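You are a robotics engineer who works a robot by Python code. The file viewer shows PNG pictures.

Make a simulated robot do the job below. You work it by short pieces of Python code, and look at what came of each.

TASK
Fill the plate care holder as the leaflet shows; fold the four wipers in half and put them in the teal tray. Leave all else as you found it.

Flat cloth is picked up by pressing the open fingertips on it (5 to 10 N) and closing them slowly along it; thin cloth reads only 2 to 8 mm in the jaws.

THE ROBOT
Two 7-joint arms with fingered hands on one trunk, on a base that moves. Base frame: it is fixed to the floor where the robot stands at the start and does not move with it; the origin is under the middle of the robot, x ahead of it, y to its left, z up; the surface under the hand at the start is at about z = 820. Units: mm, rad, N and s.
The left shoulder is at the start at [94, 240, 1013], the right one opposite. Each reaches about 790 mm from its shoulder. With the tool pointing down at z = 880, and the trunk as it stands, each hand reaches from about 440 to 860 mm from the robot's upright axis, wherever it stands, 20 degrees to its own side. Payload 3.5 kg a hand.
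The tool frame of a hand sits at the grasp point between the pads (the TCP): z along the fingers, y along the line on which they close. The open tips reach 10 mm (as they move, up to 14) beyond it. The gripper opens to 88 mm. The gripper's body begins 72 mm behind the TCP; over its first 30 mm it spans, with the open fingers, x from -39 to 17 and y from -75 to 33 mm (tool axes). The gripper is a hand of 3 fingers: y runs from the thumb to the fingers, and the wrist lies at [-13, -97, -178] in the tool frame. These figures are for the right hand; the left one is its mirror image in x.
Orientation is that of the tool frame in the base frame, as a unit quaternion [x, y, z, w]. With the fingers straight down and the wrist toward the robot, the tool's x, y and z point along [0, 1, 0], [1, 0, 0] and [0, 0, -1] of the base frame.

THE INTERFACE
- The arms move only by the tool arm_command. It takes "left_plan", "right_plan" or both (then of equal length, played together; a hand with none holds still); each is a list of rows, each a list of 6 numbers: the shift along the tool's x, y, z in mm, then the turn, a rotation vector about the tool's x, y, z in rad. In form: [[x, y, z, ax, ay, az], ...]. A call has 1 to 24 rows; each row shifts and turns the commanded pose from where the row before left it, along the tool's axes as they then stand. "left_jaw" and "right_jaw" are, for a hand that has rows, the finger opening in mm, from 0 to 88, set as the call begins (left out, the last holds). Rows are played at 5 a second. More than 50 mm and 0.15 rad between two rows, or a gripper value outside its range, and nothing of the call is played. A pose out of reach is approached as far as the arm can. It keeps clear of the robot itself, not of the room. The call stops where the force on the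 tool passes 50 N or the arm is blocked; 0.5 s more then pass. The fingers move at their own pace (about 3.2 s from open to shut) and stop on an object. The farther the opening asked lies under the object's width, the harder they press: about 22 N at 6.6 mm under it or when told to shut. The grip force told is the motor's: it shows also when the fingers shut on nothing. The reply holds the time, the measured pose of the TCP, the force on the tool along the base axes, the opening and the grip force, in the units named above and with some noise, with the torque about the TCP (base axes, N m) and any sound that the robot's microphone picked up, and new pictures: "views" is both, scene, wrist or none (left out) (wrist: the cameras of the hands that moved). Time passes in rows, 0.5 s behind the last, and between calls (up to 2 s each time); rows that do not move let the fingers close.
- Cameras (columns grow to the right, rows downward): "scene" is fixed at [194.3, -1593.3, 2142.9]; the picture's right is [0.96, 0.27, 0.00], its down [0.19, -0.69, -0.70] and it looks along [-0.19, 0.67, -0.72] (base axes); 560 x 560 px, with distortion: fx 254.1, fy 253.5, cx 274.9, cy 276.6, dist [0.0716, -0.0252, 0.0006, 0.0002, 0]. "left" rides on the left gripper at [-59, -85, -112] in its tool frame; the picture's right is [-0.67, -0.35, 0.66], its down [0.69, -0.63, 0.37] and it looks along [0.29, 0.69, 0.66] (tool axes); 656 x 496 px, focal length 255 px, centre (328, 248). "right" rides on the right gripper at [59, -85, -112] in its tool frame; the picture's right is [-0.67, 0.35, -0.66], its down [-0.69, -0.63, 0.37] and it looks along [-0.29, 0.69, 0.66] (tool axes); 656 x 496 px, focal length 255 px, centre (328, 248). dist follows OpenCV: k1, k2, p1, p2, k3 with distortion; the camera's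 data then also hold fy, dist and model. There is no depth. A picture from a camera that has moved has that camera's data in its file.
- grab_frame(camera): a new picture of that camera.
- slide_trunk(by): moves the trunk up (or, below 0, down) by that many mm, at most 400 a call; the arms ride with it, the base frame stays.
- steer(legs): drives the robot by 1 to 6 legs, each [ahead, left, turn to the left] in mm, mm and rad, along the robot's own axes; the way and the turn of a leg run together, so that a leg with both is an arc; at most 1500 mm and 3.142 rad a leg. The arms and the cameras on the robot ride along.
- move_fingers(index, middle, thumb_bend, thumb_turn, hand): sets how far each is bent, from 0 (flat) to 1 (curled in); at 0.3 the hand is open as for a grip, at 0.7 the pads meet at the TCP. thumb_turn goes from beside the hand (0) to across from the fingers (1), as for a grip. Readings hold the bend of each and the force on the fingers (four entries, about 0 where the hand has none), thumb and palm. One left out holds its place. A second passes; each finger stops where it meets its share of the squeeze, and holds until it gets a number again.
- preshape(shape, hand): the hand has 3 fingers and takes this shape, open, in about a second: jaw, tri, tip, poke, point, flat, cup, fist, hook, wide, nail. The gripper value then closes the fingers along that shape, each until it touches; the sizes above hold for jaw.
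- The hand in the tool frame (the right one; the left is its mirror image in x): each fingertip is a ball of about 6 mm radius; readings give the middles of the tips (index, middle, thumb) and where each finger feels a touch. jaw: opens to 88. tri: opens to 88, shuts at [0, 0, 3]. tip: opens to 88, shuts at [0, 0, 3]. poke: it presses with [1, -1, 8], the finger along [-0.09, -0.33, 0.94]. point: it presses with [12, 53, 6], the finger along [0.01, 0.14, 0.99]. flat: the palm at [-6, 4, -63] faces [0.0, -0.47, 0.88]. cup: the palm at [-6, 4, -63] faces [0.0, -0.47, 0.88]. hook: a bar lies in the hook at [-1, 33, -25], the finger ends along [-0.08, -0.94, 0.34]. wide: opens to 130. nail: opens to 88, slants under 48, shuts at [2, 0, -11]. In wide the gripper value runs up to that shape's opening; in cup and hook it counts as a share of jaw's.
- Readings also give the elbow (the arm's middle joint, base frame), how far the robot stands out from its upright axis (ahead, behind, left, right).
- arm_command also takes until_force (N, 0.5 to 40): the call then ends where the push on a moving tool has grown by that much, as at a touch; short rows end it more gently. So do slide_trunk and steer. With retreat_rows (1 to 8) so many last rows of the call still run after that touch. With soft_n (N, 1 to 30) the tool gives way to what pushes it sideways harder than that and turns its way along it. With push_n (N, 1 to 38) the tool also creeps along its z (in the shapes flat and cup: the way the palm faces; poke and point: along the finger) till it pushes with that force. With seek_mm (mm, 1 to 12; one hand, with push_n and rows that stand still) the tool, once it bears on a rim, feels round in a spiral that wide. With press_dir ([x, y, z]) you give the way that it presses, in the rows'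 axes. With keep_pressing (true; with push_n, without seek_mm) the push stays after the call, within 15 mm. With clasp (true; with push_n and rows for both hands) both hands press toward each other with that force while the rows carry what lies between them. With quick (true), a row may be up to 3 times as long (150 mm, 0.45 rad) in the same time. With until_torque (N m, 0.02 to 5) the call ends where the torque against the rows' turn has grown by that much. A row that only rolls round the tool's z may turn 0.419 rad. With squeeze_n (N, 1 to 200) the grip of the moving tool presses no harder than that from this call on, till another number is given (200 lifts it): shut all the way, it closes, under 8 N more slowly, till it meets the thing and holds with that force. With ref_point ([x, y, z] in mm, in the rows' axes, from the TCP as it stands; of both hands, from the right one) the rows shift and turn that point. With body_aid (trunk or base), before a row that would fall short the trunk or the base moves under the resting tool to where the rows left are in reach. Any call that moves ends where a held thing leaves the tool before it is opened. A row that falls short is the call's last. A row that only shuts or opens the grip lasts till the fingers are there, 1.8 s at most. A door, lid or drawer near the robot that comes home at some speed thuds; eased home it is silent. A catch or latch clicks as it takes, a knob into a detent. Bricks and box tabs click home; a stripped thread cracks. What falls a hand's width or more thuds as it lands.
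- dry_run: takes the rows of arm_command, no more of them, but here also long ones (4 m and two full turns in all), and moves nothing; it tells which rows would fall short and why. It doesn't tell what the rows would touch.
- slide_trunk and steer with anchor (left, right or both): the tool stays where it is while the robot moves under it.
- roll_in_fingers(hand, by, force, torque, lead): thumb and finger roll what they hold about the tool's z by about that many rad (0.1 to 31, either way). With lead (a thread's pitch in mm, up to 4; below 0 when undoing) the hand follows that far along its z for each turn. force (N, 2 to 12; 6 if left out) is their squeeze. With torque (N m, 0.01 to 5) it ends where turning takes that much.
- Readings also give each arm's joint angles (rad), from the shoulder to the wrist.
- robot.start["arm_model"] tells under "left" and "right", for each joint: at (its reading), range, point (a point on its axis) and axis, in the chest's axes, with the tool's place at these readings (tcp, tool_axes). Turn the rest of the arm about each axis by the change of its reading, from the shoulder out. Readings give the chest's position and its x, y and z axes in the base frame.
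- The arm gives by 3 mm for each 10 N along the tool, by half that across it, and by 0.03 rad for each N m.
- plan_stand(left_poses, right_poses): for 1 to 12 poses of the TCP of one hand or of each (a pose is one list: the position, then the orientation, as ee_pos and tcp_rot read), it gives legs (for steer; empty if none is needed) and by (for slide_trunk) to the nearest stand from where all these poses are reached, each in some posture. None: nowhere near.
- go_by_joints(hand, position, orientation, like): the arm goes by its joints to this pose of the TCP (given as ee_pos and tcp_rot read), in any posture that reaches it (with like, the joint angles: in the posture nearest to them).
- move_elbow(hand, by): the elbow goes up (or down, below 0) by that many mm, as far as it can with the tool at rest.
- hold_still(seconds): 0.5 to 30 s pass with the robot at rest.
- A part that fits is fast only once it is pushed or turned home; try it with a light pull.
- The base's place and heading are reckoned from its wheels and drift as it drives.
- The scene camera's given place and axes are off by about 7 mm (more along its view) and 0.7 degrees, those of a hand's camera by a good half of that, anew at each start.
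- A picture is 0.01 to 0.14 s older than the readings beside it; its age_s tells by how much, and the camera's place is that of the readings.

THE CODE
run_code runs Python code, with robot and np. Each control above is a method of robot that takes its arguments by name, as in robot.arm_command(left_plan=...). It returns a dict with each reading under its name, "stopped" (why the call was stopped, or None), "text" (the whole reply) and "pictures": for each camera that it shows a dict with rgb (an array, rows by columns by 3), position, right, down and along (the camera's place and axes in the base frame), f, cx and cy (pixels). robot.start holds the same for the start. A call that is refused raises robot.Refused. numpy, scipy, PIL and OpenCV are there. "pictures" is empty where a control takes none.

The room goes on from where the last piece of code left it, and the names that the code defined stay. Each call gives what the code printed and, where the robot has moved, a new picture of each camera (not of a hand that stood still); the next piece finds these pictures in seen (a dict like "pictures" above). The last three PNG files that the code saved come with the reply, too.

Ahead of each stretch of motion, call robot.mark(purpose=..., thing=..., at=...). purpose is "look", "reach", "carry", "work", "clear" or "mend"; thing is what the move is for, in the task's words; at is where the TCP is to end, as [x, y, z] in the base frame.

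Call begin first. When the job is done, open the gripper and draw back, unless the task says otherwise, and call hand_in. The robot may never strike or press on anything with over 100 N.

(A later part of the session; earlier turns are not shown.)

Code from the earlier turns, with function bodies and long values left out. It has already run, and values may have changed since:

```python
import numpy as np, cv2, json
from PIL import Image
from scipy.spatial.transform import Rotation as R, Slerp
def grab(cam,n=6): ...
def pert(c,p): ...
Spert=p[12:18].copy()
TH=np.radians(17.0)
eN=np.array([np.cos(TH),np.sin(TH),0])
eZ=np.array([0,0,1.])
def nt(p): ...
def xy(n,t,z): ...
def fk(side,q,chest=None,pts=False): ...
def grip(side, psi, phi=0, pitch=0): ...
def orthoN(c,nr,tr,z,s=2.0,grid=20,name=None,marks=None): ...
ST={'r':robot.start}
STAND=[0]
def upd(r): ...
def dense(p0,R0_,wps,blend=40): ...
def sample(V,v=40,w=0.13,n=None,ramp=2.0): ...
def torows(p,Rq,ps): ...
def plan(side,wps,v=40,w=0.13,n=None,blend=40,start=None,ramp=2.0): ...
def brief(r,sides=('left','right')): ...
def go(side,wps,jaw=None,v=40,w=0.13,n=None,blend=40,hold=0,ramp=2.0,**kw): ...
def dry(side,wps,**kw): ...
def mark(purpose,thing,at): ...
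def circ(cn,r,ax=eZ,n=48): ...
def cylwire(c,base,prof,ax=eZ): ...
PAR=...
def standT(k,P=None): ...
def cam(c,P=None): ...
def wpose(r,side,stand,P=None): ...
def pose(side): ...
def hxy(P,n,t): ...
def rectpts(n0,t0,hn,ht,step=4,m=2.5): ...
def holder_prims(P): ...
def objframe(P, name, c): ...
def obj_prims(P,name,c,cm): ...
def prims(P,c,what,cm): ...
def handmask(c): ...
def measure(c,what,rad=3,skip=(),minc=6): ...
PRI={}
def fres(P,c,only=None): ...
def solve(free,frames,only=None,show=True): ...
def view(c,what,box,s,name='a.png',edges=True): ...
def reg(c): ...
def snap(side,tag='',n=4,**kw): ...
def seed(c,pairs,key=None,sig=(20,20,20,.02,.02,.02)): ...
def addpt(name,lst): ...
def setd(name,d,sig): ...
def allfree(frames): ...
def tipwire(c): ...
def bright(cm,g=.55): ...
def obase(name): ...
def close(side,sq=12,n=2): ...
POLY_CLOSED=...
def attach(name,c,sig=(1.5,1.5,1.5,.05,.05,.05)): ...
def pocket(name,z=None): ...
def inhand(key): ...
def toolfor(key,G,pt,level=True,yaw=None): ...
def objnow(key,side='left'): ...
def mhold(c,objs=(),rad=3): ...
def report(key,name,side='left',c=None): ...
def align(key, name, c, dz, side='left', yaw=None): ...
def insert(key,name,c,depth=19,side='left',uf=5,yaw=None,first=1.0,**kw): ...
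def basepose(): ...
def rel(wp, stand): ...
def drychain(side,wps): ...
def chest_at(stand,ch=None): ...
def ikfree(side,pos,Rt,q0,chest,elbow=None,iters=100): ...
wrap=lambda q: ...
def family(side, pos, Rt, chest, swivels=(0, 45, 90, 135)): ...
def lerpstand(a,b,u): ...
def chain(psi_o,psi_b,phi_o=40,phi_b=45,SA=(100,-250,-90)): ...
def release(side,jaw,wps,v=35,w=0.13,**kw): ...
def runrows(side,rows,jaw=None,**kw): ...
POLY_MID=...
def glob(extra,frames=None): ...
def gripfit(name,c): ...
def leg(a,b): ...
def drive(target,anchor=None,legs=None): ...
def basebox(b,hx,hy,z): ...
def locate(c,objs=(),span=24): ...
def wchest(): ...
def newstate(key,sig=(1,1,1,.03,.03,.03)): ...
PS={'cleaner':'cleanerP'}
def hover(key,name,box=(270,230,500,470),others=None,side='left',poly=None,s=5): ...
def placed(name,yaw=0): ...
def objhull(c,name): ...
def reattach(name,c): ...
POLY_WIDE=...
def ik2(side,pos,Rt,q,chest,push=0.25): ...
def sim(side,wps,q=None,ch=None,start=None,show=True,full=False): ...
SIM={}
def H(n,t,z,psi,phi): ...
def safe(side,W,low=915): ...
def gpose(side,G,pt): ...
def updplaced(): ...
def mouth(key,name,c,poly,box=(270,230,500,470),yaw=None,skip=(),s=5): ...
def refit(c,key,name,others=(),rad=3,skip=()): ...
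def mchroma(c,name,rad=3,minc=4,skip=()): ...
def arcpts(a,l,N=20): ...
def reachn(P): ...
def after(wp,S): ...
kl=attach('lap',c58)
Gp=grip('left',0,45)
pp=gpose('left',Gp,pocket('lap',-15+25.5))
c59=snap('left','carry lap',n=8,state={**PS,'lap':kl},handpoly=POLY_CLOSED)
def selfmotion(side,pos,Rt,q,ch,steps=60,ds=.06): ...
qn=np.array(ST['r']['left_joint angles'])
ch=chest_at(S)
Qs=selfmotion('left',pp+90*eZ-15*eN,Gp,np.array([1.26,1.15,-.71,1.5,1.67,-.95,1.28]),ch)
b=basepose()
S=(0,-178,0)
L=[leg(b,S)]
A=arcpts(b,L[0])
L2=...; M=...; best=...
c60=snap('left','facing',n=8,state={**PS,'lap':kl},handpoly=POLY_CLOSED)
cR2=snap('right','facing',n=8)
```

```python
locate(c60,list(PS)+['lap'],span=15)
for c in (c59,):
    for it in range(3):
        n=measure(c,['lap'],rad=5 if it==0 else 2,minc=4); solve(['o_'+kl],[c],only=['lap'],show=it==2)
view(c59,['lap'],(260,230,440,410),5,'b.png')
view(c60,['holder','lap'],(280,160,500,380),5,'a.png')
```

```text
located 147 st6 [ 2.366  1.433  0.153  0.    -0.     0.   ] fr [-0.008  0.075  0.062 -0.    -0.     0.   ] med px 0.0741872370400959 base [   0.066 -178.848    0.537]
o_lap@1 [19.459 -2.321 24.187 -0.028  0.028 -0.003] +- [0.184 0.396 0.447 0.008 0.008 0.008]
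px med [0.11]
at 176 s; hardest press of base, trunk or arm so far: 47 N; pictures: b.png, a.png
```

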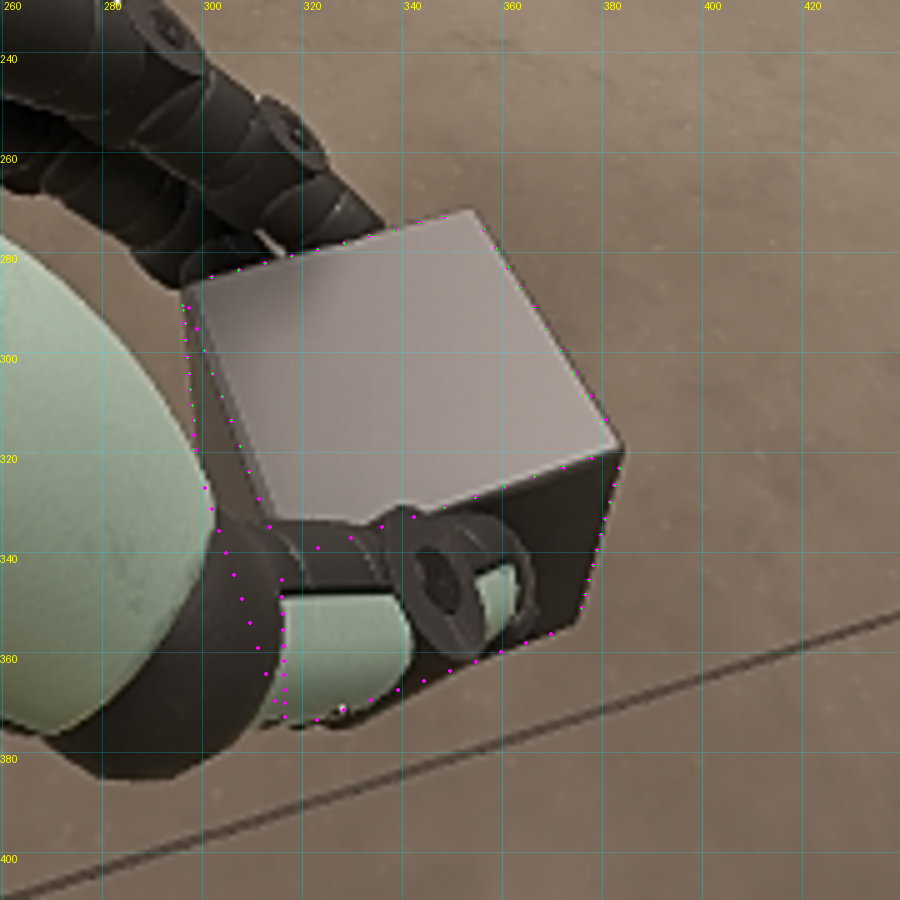

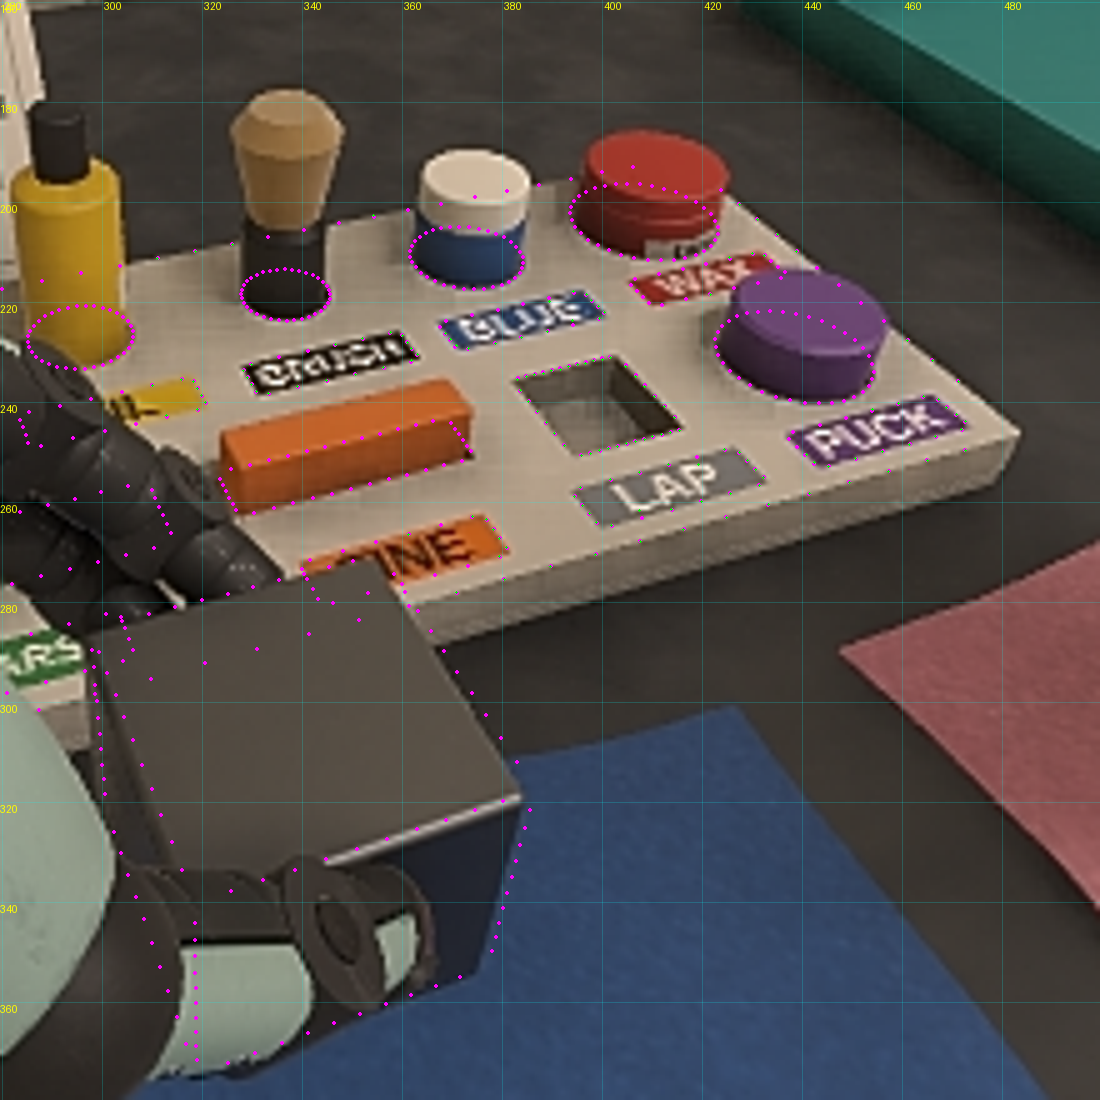

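```python
def told(p,G):
    Rm,tt=standT(STAND[0]); return Rm.inv().apply(p-tt),Rm.inv()*G
b_,Ro_=inhand(kl)
yaws=[TH+PAR['rows'][4]+k*np.pi/2 for k in range(4)]
yawL=min(yaws,key=lambda y:(toolfor(kl,Gp,pocket('lap'),yaw=y)[1]*Gp.inv()).magnitude())
pt,Gt=toolfor(kl,Gp,pocket('lap',50),yaw=yawL); print(nt(pt),np.degrees((Gt*Gp.inv()).as_rotvec()))
ch=wchest(); qn=np.array(ST['r']['left_joint angles'])
Qs=selfmotion('left',pt,Gt,np.array([1.7,1.2,-1.3,1.45,2.0,-.7,1.0]),ch)
qt=min([q_ for q_ in Qs if q_[1]>.8],key=lambda q_:abs(q_[0]-1.7)); print(qt.round(2))
for u in np.linspace(0,1,7):
    q_=qn+(qt-qn)*u; p_,Ro,P,A=fk('left',q_,ch,True); print('  ',nt(p_).round(),'elbow',nt(P[3]).round())
sim('left',[(pt-65*eZ,Gt)],q=qt,start=(pt,Gt))
assert SIM['low']>950
tp,tG=told(pt,Gt)
mark('carry','lap',pt-65*eZ)
r=upd(robot.go_by_joints(hand='left',position=tp.tolist(),orientation=tG.as_quat().tolist(),like=qt.tolist())); brief(r,('left',))
kl,c61=hover(kl,'lap',box=(260,230,480,450))
```

```text
[708.409 -26.702 924.83 ] [-0.571 -2.418 -0.117]
[ 1.7   1.19 -1.29  1.44  2.05 -0.62  0.92]
   [529. 152. 988.] elbow [ 153.  353. 1073.]
   [559. 171. 973.] elbow [ 165.  357. 1041.]
   [591. 164. 952.] elbow [ 193.  353. 1014.]
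   [626. 133. 934.] elbow [232. 341. 998.]
   [658.  83. 922.] elbow [276. 319. 997.]
   [684.  26. 920.] elbow [ 320.  290. 1014.]
   [705. -26. 928.] elbow [ 355.  254. 1047.]
sim [708. -27. 860.] err 0.0 q [ 1.58  1.14 -1.3   1.42  1.99 -0.49  0.83] elbow [ 357.  252. 1015.] lowest 1015
t 178.9 stopped: None
left nt [705.2 -27.1 924.6] F [-0.7, 1.3, -4.5] w 28.1 g 22.2 ff [13.9, 7.1, 0.0, 0.1, 21.1, 0.0] elbow [ 350.  254. 1041.] q [1.665, 1.178, -1.23, 1.438, 2.007, -0.644, 0.948]
{'left_touch': [[-4.5, 18.3, 3.4], [9.2, 17.7, 3.5], [-0.8, -19.9, 2.9]], 'hardest press of base, trunk or arm so far': '47 N', 'stops so far': 1}
(49, 100) inhand [20.01  -1.978 23.479 -0.016  0.006  0.016] fr [-0.28  -0.002  0.398  0.    -0.001  0.   ]
bottom-pocket (n,t,z) [-0.21  1.16 50.02] axis [-0.011  0.023  1.   ] yaw -89.39 holder yaw -0.43
at 179 s; hardest press of base, trunk or arm so far: 47 N; pictures: scene, left, a.png
```

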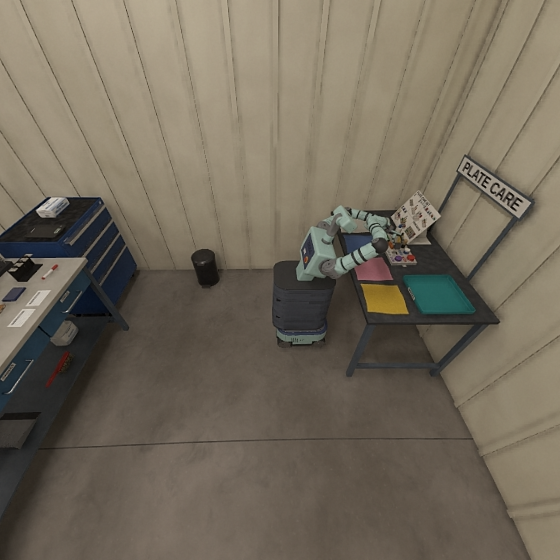

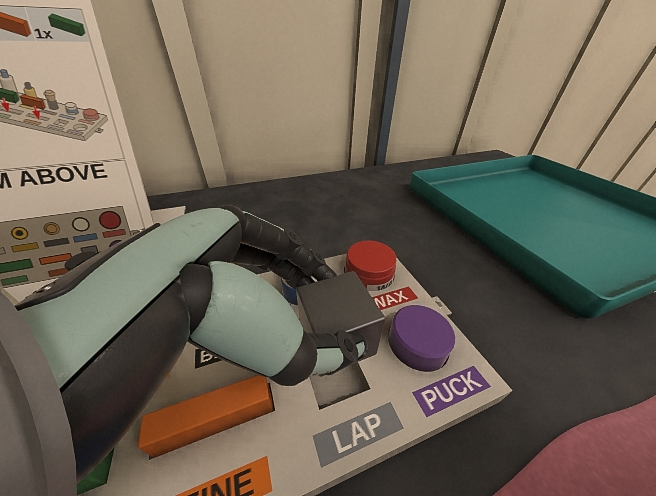

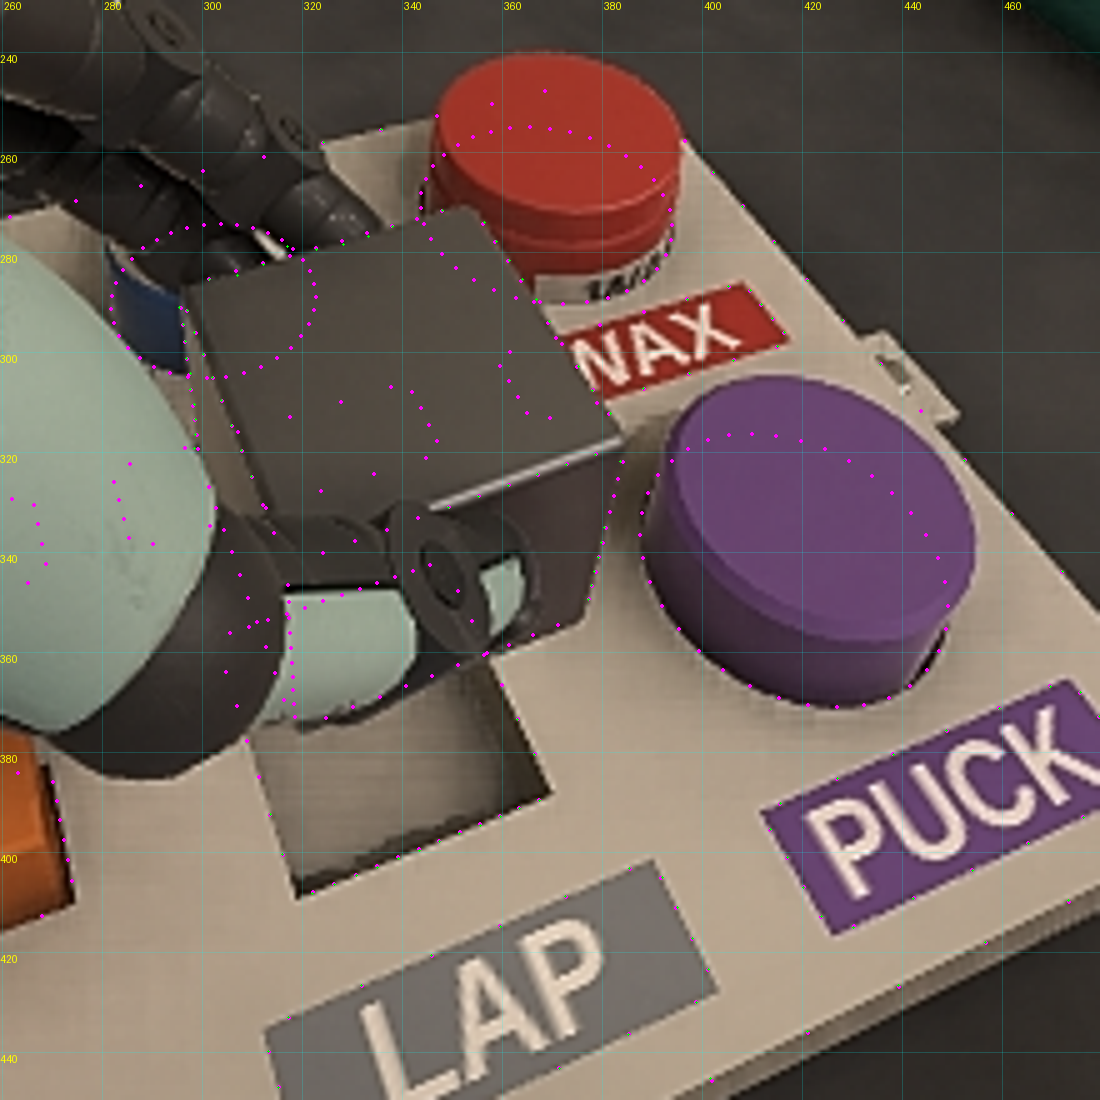

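```python
p1,G1=align(kl,'lap',c61,4,yaw=yawL); safe('left',[(p1,G1)]); go('left',[(p1,G1)],v=14)
kl=newstate(kl,(.5,.5,.5,.012,.012,.012)); c62=snap('left','mouth lap',n=8,state={**PS,'lap':kl},handpoly=POLY_CLOSED)
refit(c62,kl,'lap',list(PS),rad=2); report(kl,'lap','left',c62); view(c62,['lap','holder'],(270,250,420,400),7,'a.png')
```

```text
bottom-pocket (n,t,z) [-0.21  1.16 50.02] axis [-0.011  0.023  1.   ] yaw -89.39 holder yaw -0.43
elbow lowest 1019 err 0.0 q [ 1.59  1.14 -1.23  1.41  1.99 -0.6   0.87] | every row is in reach
t 180.6 stopped: None
left nt [706.  -29.4 878.5] F [-0.7, 1.1, -3.0] w 27.9 g 21.8 ff [13.7, 7.8, 0.1, 0.0, 21.5, 0.0] elbow [ 355.  249. 1018.] q [1.587, 1.131, -1.225, 1.412, 1.977, -0.6, 0.878]
{'left_touch': [[-5.1, 18.3, 2.5], [9.2, 18.7, 3.7], [-0.4, -19.8, 2.9]], "left joints allow a turn about the tool's z of": [1.222, -1.745], 'hardest press of base, trunk or arm so far': '47 N', 'stops so far': 1}
(46, 84) inhand [20.35  -2.06  23.326 -0.008  0.008  0.012] fr [-0.277  0.075  0.178 -0.    -0.001 -0.   ]
bottom-pocket (n,t,z) [ 0.17 -0.16  3.73] axis [-0.012  0.001  1.   ] yaw -90.65 holder yaw -0.43
at 181 s; hardest press of base, trunk or arm so far: 47 N; pictures: scene, left, a.png
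```

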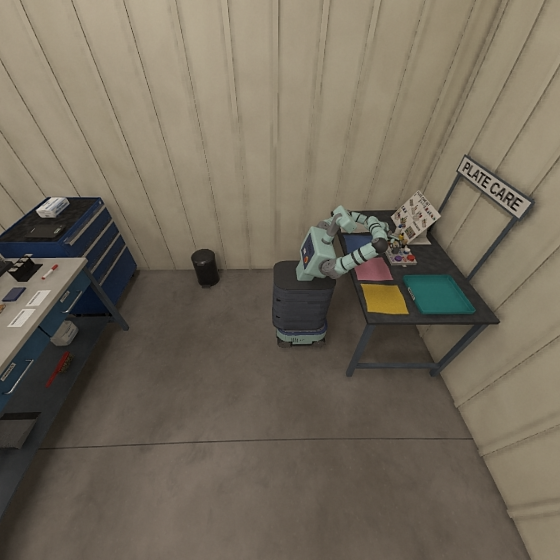

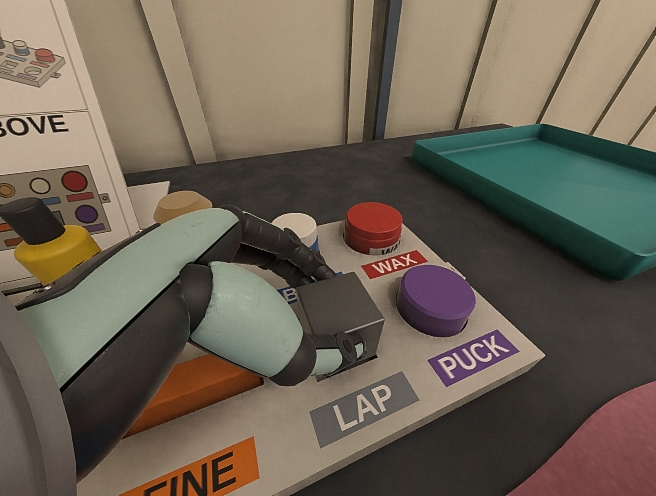

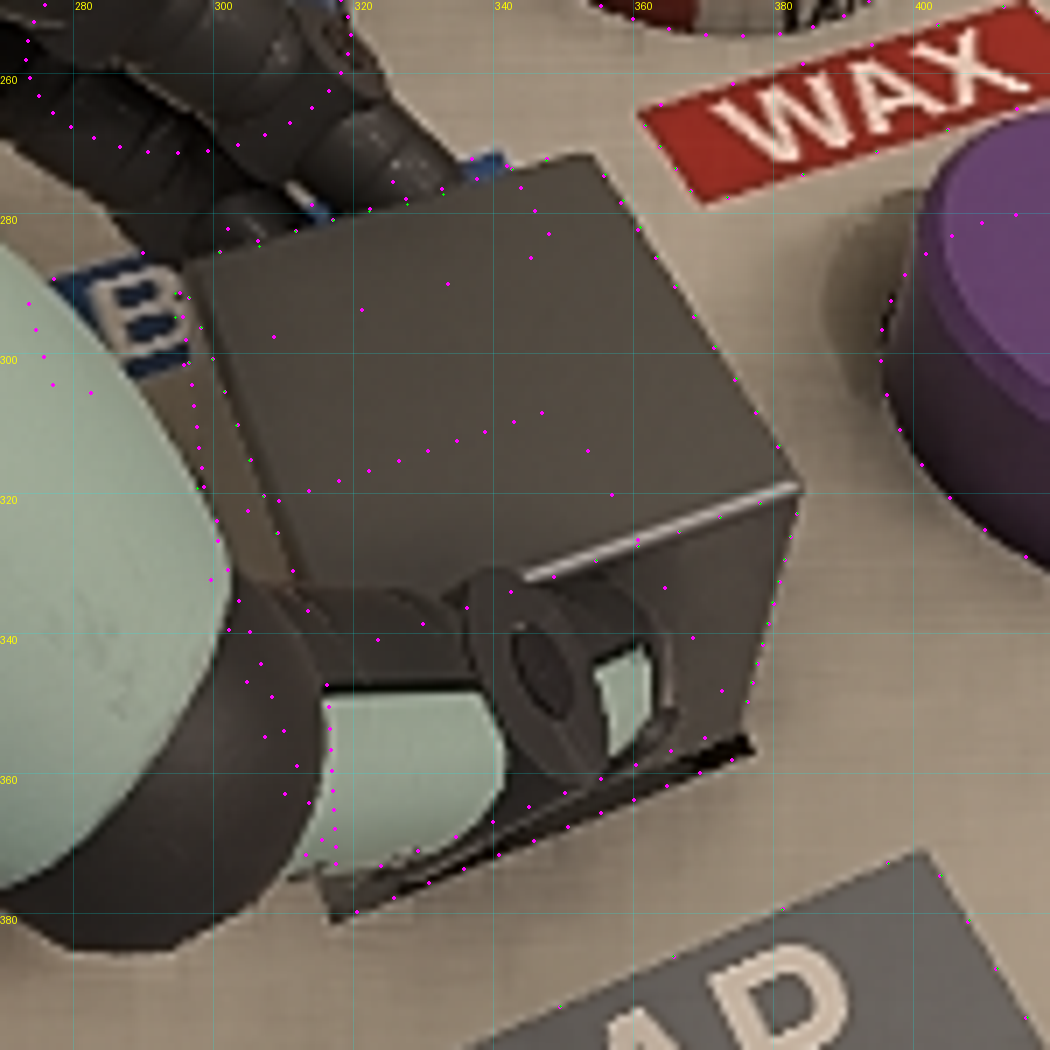

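```python
r=insert(kl,'lap',c62,16,yaw=yawL,uf=6)
c63=snap('left','in lap',n=8,state={**PS,'lap':kl},handpoly=POLY_CLOSED); view(c63,['lap','holder'],(270,250,420,400),7,'a.png')
```

```text
bottom-pocket (n,t,z) [ 0.17 -0.16  3.73] axis [-0.012  0.001  1.   ] yaw -90.65 holder yaw -0.43
t 182.2 stopped: None
left nt [705.6 -29.5 859.5] F [0.3, 2.5, -2.9] w 27.9 g 22.1 ff [14.2, 7.8, 0.0, 0.0, 21.0, 0.0] elbow [ 356.  248. 1008.] q [1.552, 1.115, -1.222, 1.401, 1.969, -0.579, 0.855]
{'left_touch': [[-5.1, 18.0, 2.0], [8.5, 18.3, 4.3], [-0.1, -19.8, 2.8]], "left joints allow a turn about the tool's z of": [1.222, -1.745], 'hardest press of base, trunk or arm so far': '47 N', 'stops so far': 1}
depth reached -15.3
at 182 s; hardest press of base, trunk or arm so far: 47 N; pictures: scene, left, a.png
```

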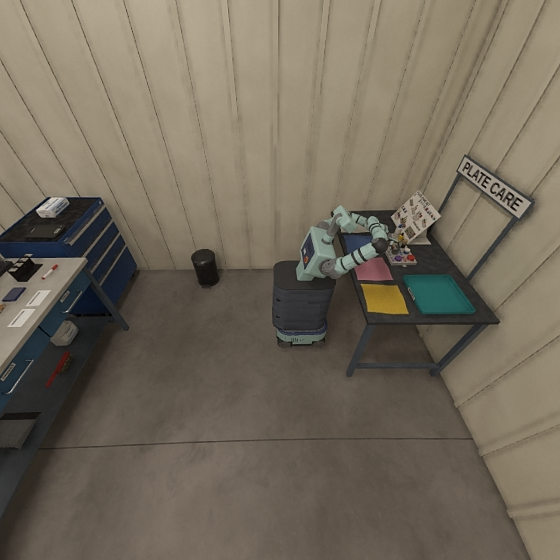

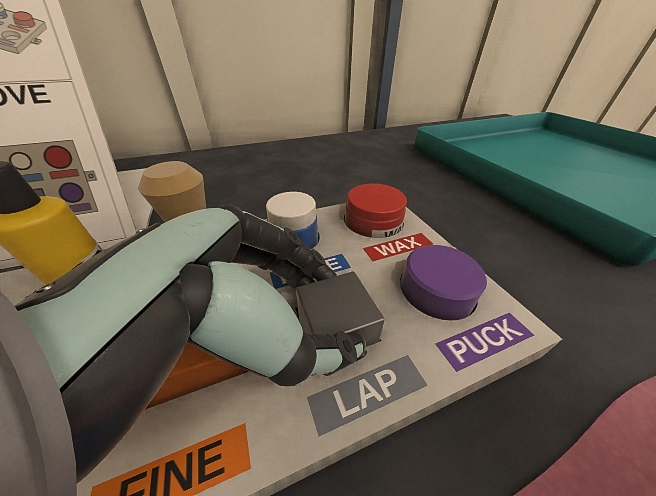

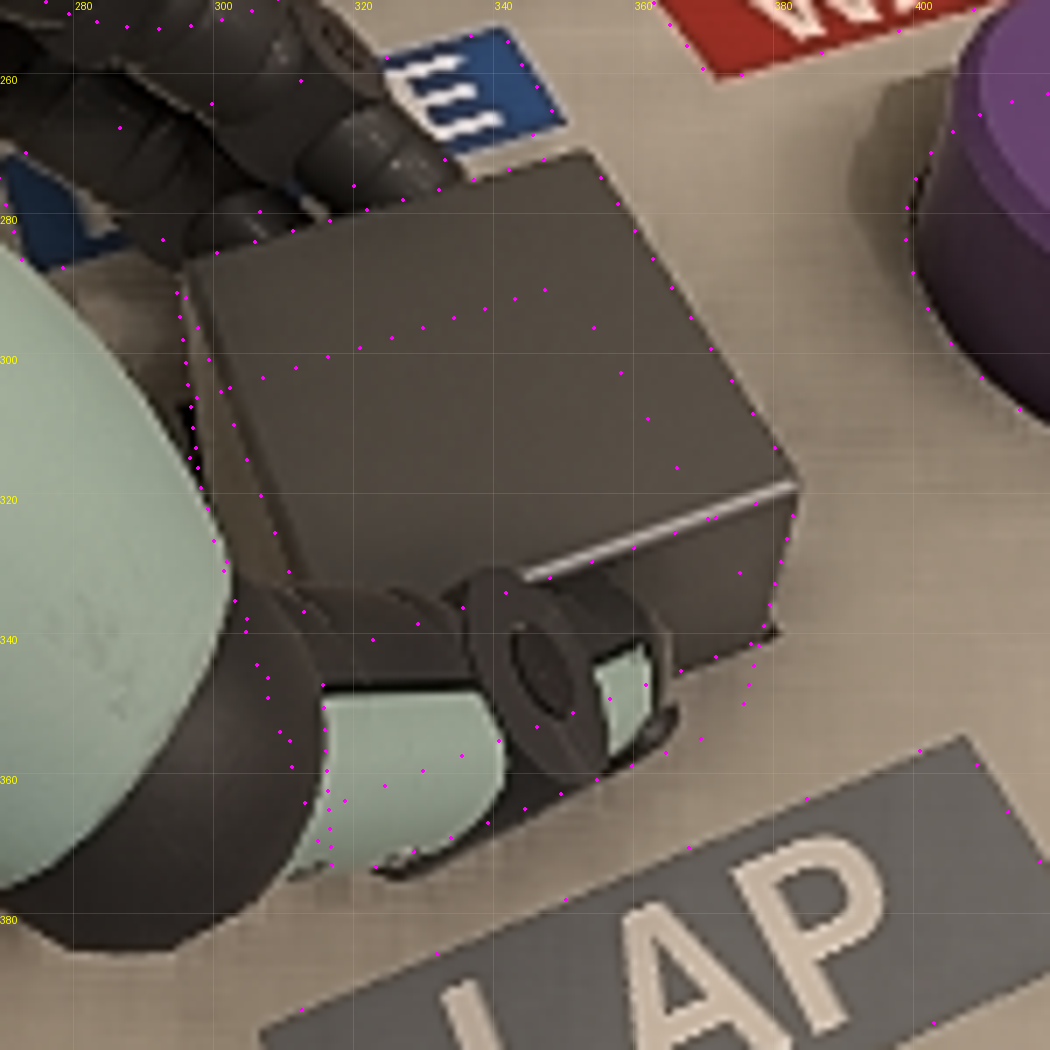

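```python
placed('lap',yawL-TH)
print(PAR['he_left'],PAR['he_right'],PRI.get('he_right'))
cR2['state']=dict(PS); cR2['handpoly']=[(655-x,y) for x,y in POLY_WIDE] if False else None
del cR2['handpoly']
view(cR2,['holder'],(20,0,360,260),4,'a.png')
```

```text
[ 2.02  -4.806  5.969  0.009  0.004  0.006] [-0.475  3.033 -1.983  0.005 -0.    -0.001] (array([0., 0., 0., 0., 0., 0.]), array([3.   , 3.   , 3.   , 0.005, 0.005, 0.005]))
at 182 s; hardest press of base, trunk or arm so far: 47 N; pictures: a.png
```

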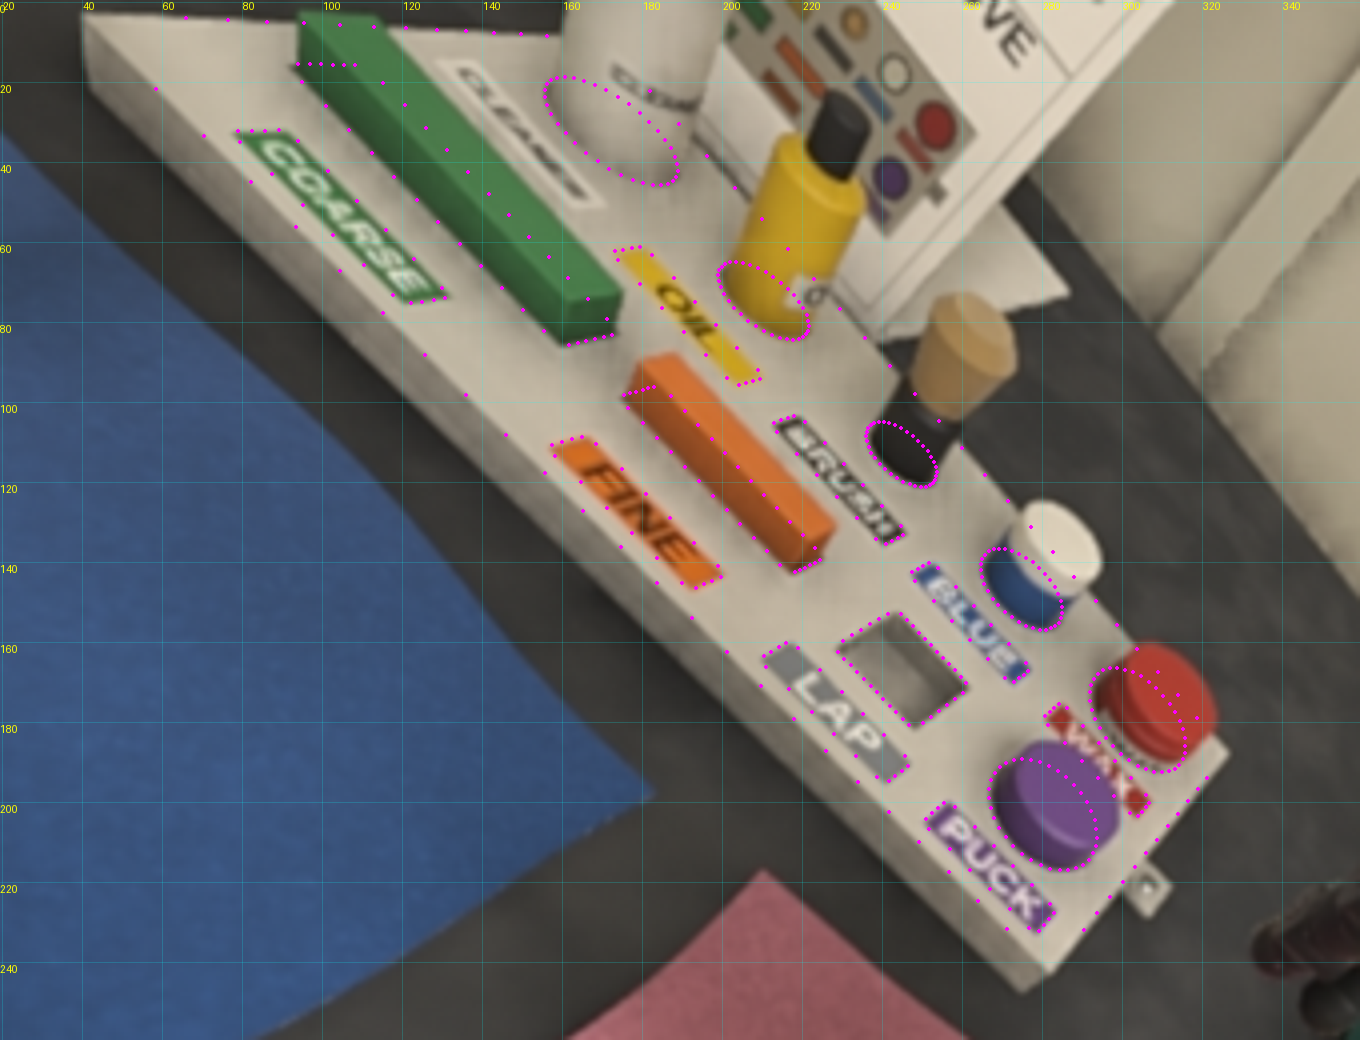

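```python
sc=pert(grab('scene',12),Spert)
a=orthoN(cam(cR2),(320,660),(-640,260),826,1.6,20)
b=orthoN(cam(c60),(320,660),(-640,260),826,1.6,20)
c_=orthoN(sc,(320,660),(-640,260),826,1.6,20)
Image.fromarray(np.vstack([a,b,c_])).save('a.png')
```

```text
at 182 s; hardest press of base, trunk or arm so far: 47 N; pictures: a.png
```

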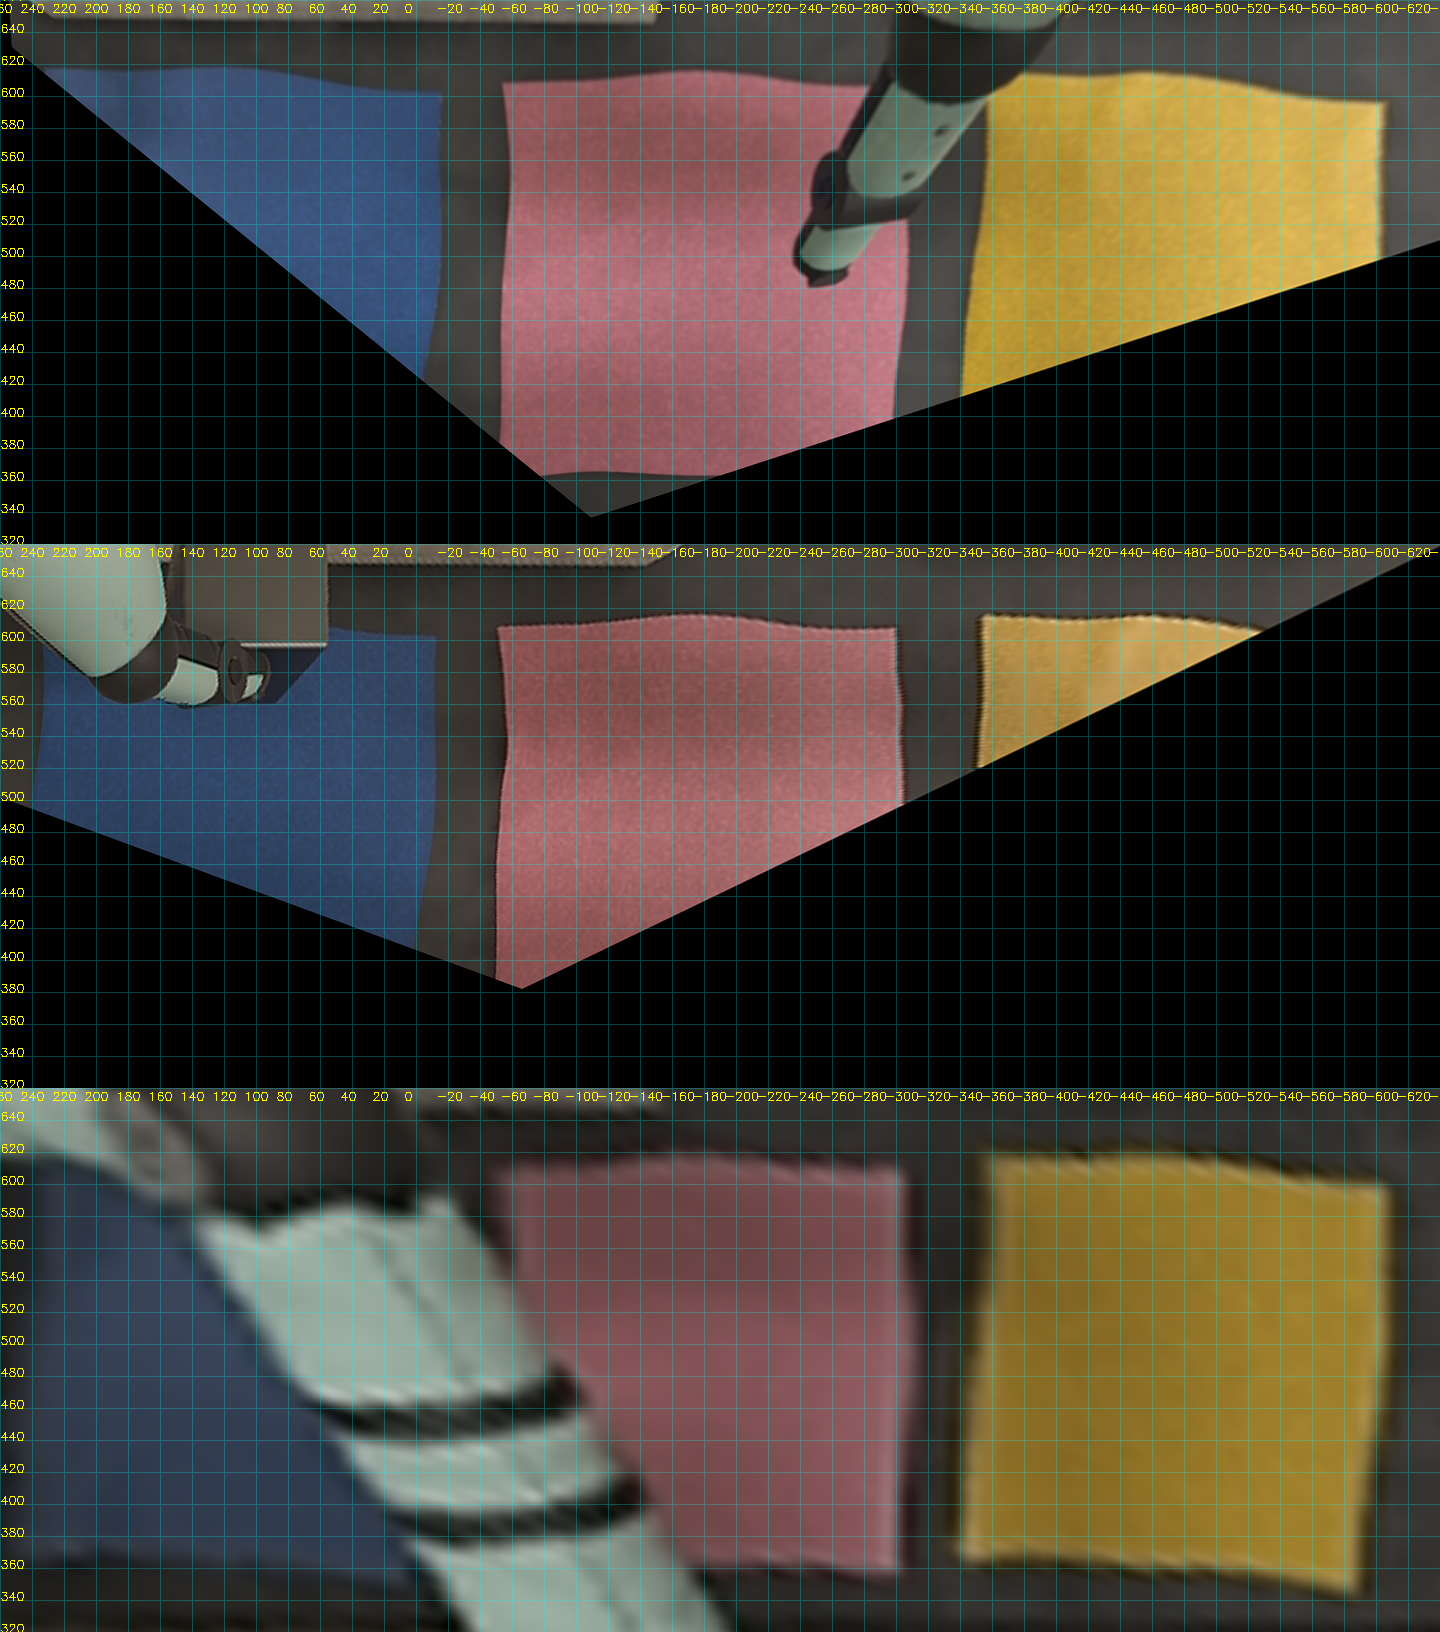

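```python
def plan2(Wl,Wr,v=40,w=.13,n=None,ramp=2.0):
    n=n or max(len(plan('left',Wl,v,w,ramp=ramp)),len(plan('right',Wr,v,w,ramp=ramp)))
    return plan('left',Wl,v,w,n,ramp=ramp),plan('right',Wr,v,w,n,ramp=ramp)
def safe2(Wl,Wr,a,b,low=930):
    for s,W in (('left',Wl),('right',Wr)):
        sim(s,W,show=False); print(s,'elbow lowest',round(SIM['low']),'err',round(SIM['err'],1),'q',SIM['q'].round(2)); assert SIM['low']>=low and SIM['err']<2
    d=robot.dry_run(left_plan=a,right_plan=b)['text']; print(len(a),'rows:',d.split('\n')[0]); assert 'every row' in d, d
def run2(a,b,jaw=None,**kw):
    if jaw is not None: kw.update(left_jaw=jaw,right_jaw=jaw)
    r=upd(robot.arm_command(left_plan=a,right_plan=b,**kw)); brief(r); return r
Z=[0.]*6
GL=grip('left',0,0,1.2); GRt=grip('right',0,0,1.2)
pL=xy(485,-83,843); pR=xy(484.5,-273,843)
p,G=pose('left')
Wl=[(p+65*eZ-5*eN,G,35),(pL+70*eZ+20*eN,GL,60),(pL,GL)]
Wr=[(pR+90*eZ,GRt,80),(pR,GRt)]
a,b=plan2(Wl,Wr,v=35); a=[Z]+a; b=[Z]+b
safe2(Wl,Wr,a,b)
```

```text
left elbow lowest 1016 err 0.0 q [ 2.1   1.05 -1.69  2.34  1.48 -1.59  2.35]
right elbow lowest 1161 err 0.0 q [ 2.29  1.05 -1.91  2.36 -2.54  1.43 -1.58]
13 rows: every row is in reach
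at 182 s; hardest press of base, trunk or arm so far: 47 N; pictures: scene
```

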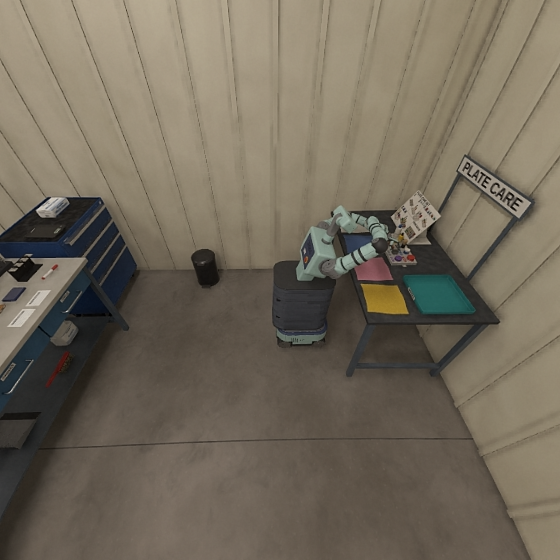

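```python
p,G=pose('left')
W=[(p+40*eZ,G,25),(p+70*eZ-25*eN,G)]
mark('clear','lap',W[-1][0]); r=release('left',56,W,v=35)
c64=snap('left','after lap',n=6,state=dict(PS),handpoly=POLY_MID); view(c64,['lap','holder'],(260,230,480,450),5,'b.png')
Wl=[(pL+70*eZ+30*eN,GL,70),(pL,GL)]
Wr=[(pR+90*eZ,GRt,80),(pR,GRt)]
a,b=plan2(Wl,Wr,v=35); safe2(Wl,Wr,a,b)
mark('reach','wipers',(pL+pR)/2); r=run2(a,b,jaw=56)
cl=snap('left','pre pink',n=4); cr=snap('right','pre pink',n=4)
print(r['left_fingertips'],r['right_fingertips'])
Image.fromarray(np.vstack([orthoN(cam(c),(380,660),(-380,20),826,2.5,20) for c in (cl,cr)])).save('a.png')
```

```text
t 185.6 stopped: None
left nt [681.3 -29.1 929.1] F [-0.4, 1.5, -0.1] w 55.8 g 0.0 ff [0.1, 0.1, 0.0, 0.0, 0.1, 0.0] elbow [ 340.  264. 1052.] q [1.696, 1.239, -1.264, 1.545, 1.986, -0.656, 1.019]
{"left joints allow a turn about the tool's z of": [1.571, -1.92], 'hardest press of base, trunk or arm so far': '47 N', 'stops so far': 1}
left elbow lowest 1064 err 0.0 q [ 2.12  1.05 -1.71  2.34  1.47 -1.58  2.35]
right elbow lowest 1160 err 0.0 q [ 2.29  1.05 -1.91  2.36 -2.53  1.43 -1.59]
10 rows: every row is in reach
t 188.8 stopped: None
left nt [482.5 -84.2 842.6] F [1.9, -0.3, -1.7] w 55.8 g 0.1 ff [0.0, 0.0, 0.1, 0.1, 0.1, 0.0] elbow [ 372.  196. 1123.] q [2.114, 1.051, -1.696, 2.334, 1.482, -1.59, 2.342]
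right nt [ 480.6 -274.5  844.4] F [0.0, 1.1, -1.1] w 57.0 g 0.1 ff [0.0, 0.0, 0.0, 0.0, 0.0, 0.0] elbow [ 366. -541. 1159.] q [2.286, 1.054, -1.89, 2.358, -2.531, 1.438, -1.597]
{"left joints allow a turn about the tool's z of": [2.618, -1.571], "right joints allow a turn about the tool's z of": [5.585, -1.047], 'hardest press of base, trunk or arm so far': '47 N', 'stops so far': 1}
[[-5.1, 34.3, 3.7], [10.1, 33.4, 3.5], [0.0, -34.3, 1.3]] [[5.3, 33.5, 4.5], [-8.5, 34.7, 2.6], [0.0, -35.2, 2.7]]
at 189 s; hardest press of base, trunk or arm so far: 47 N; pictures: scene, right, left, b.png, a.png
```

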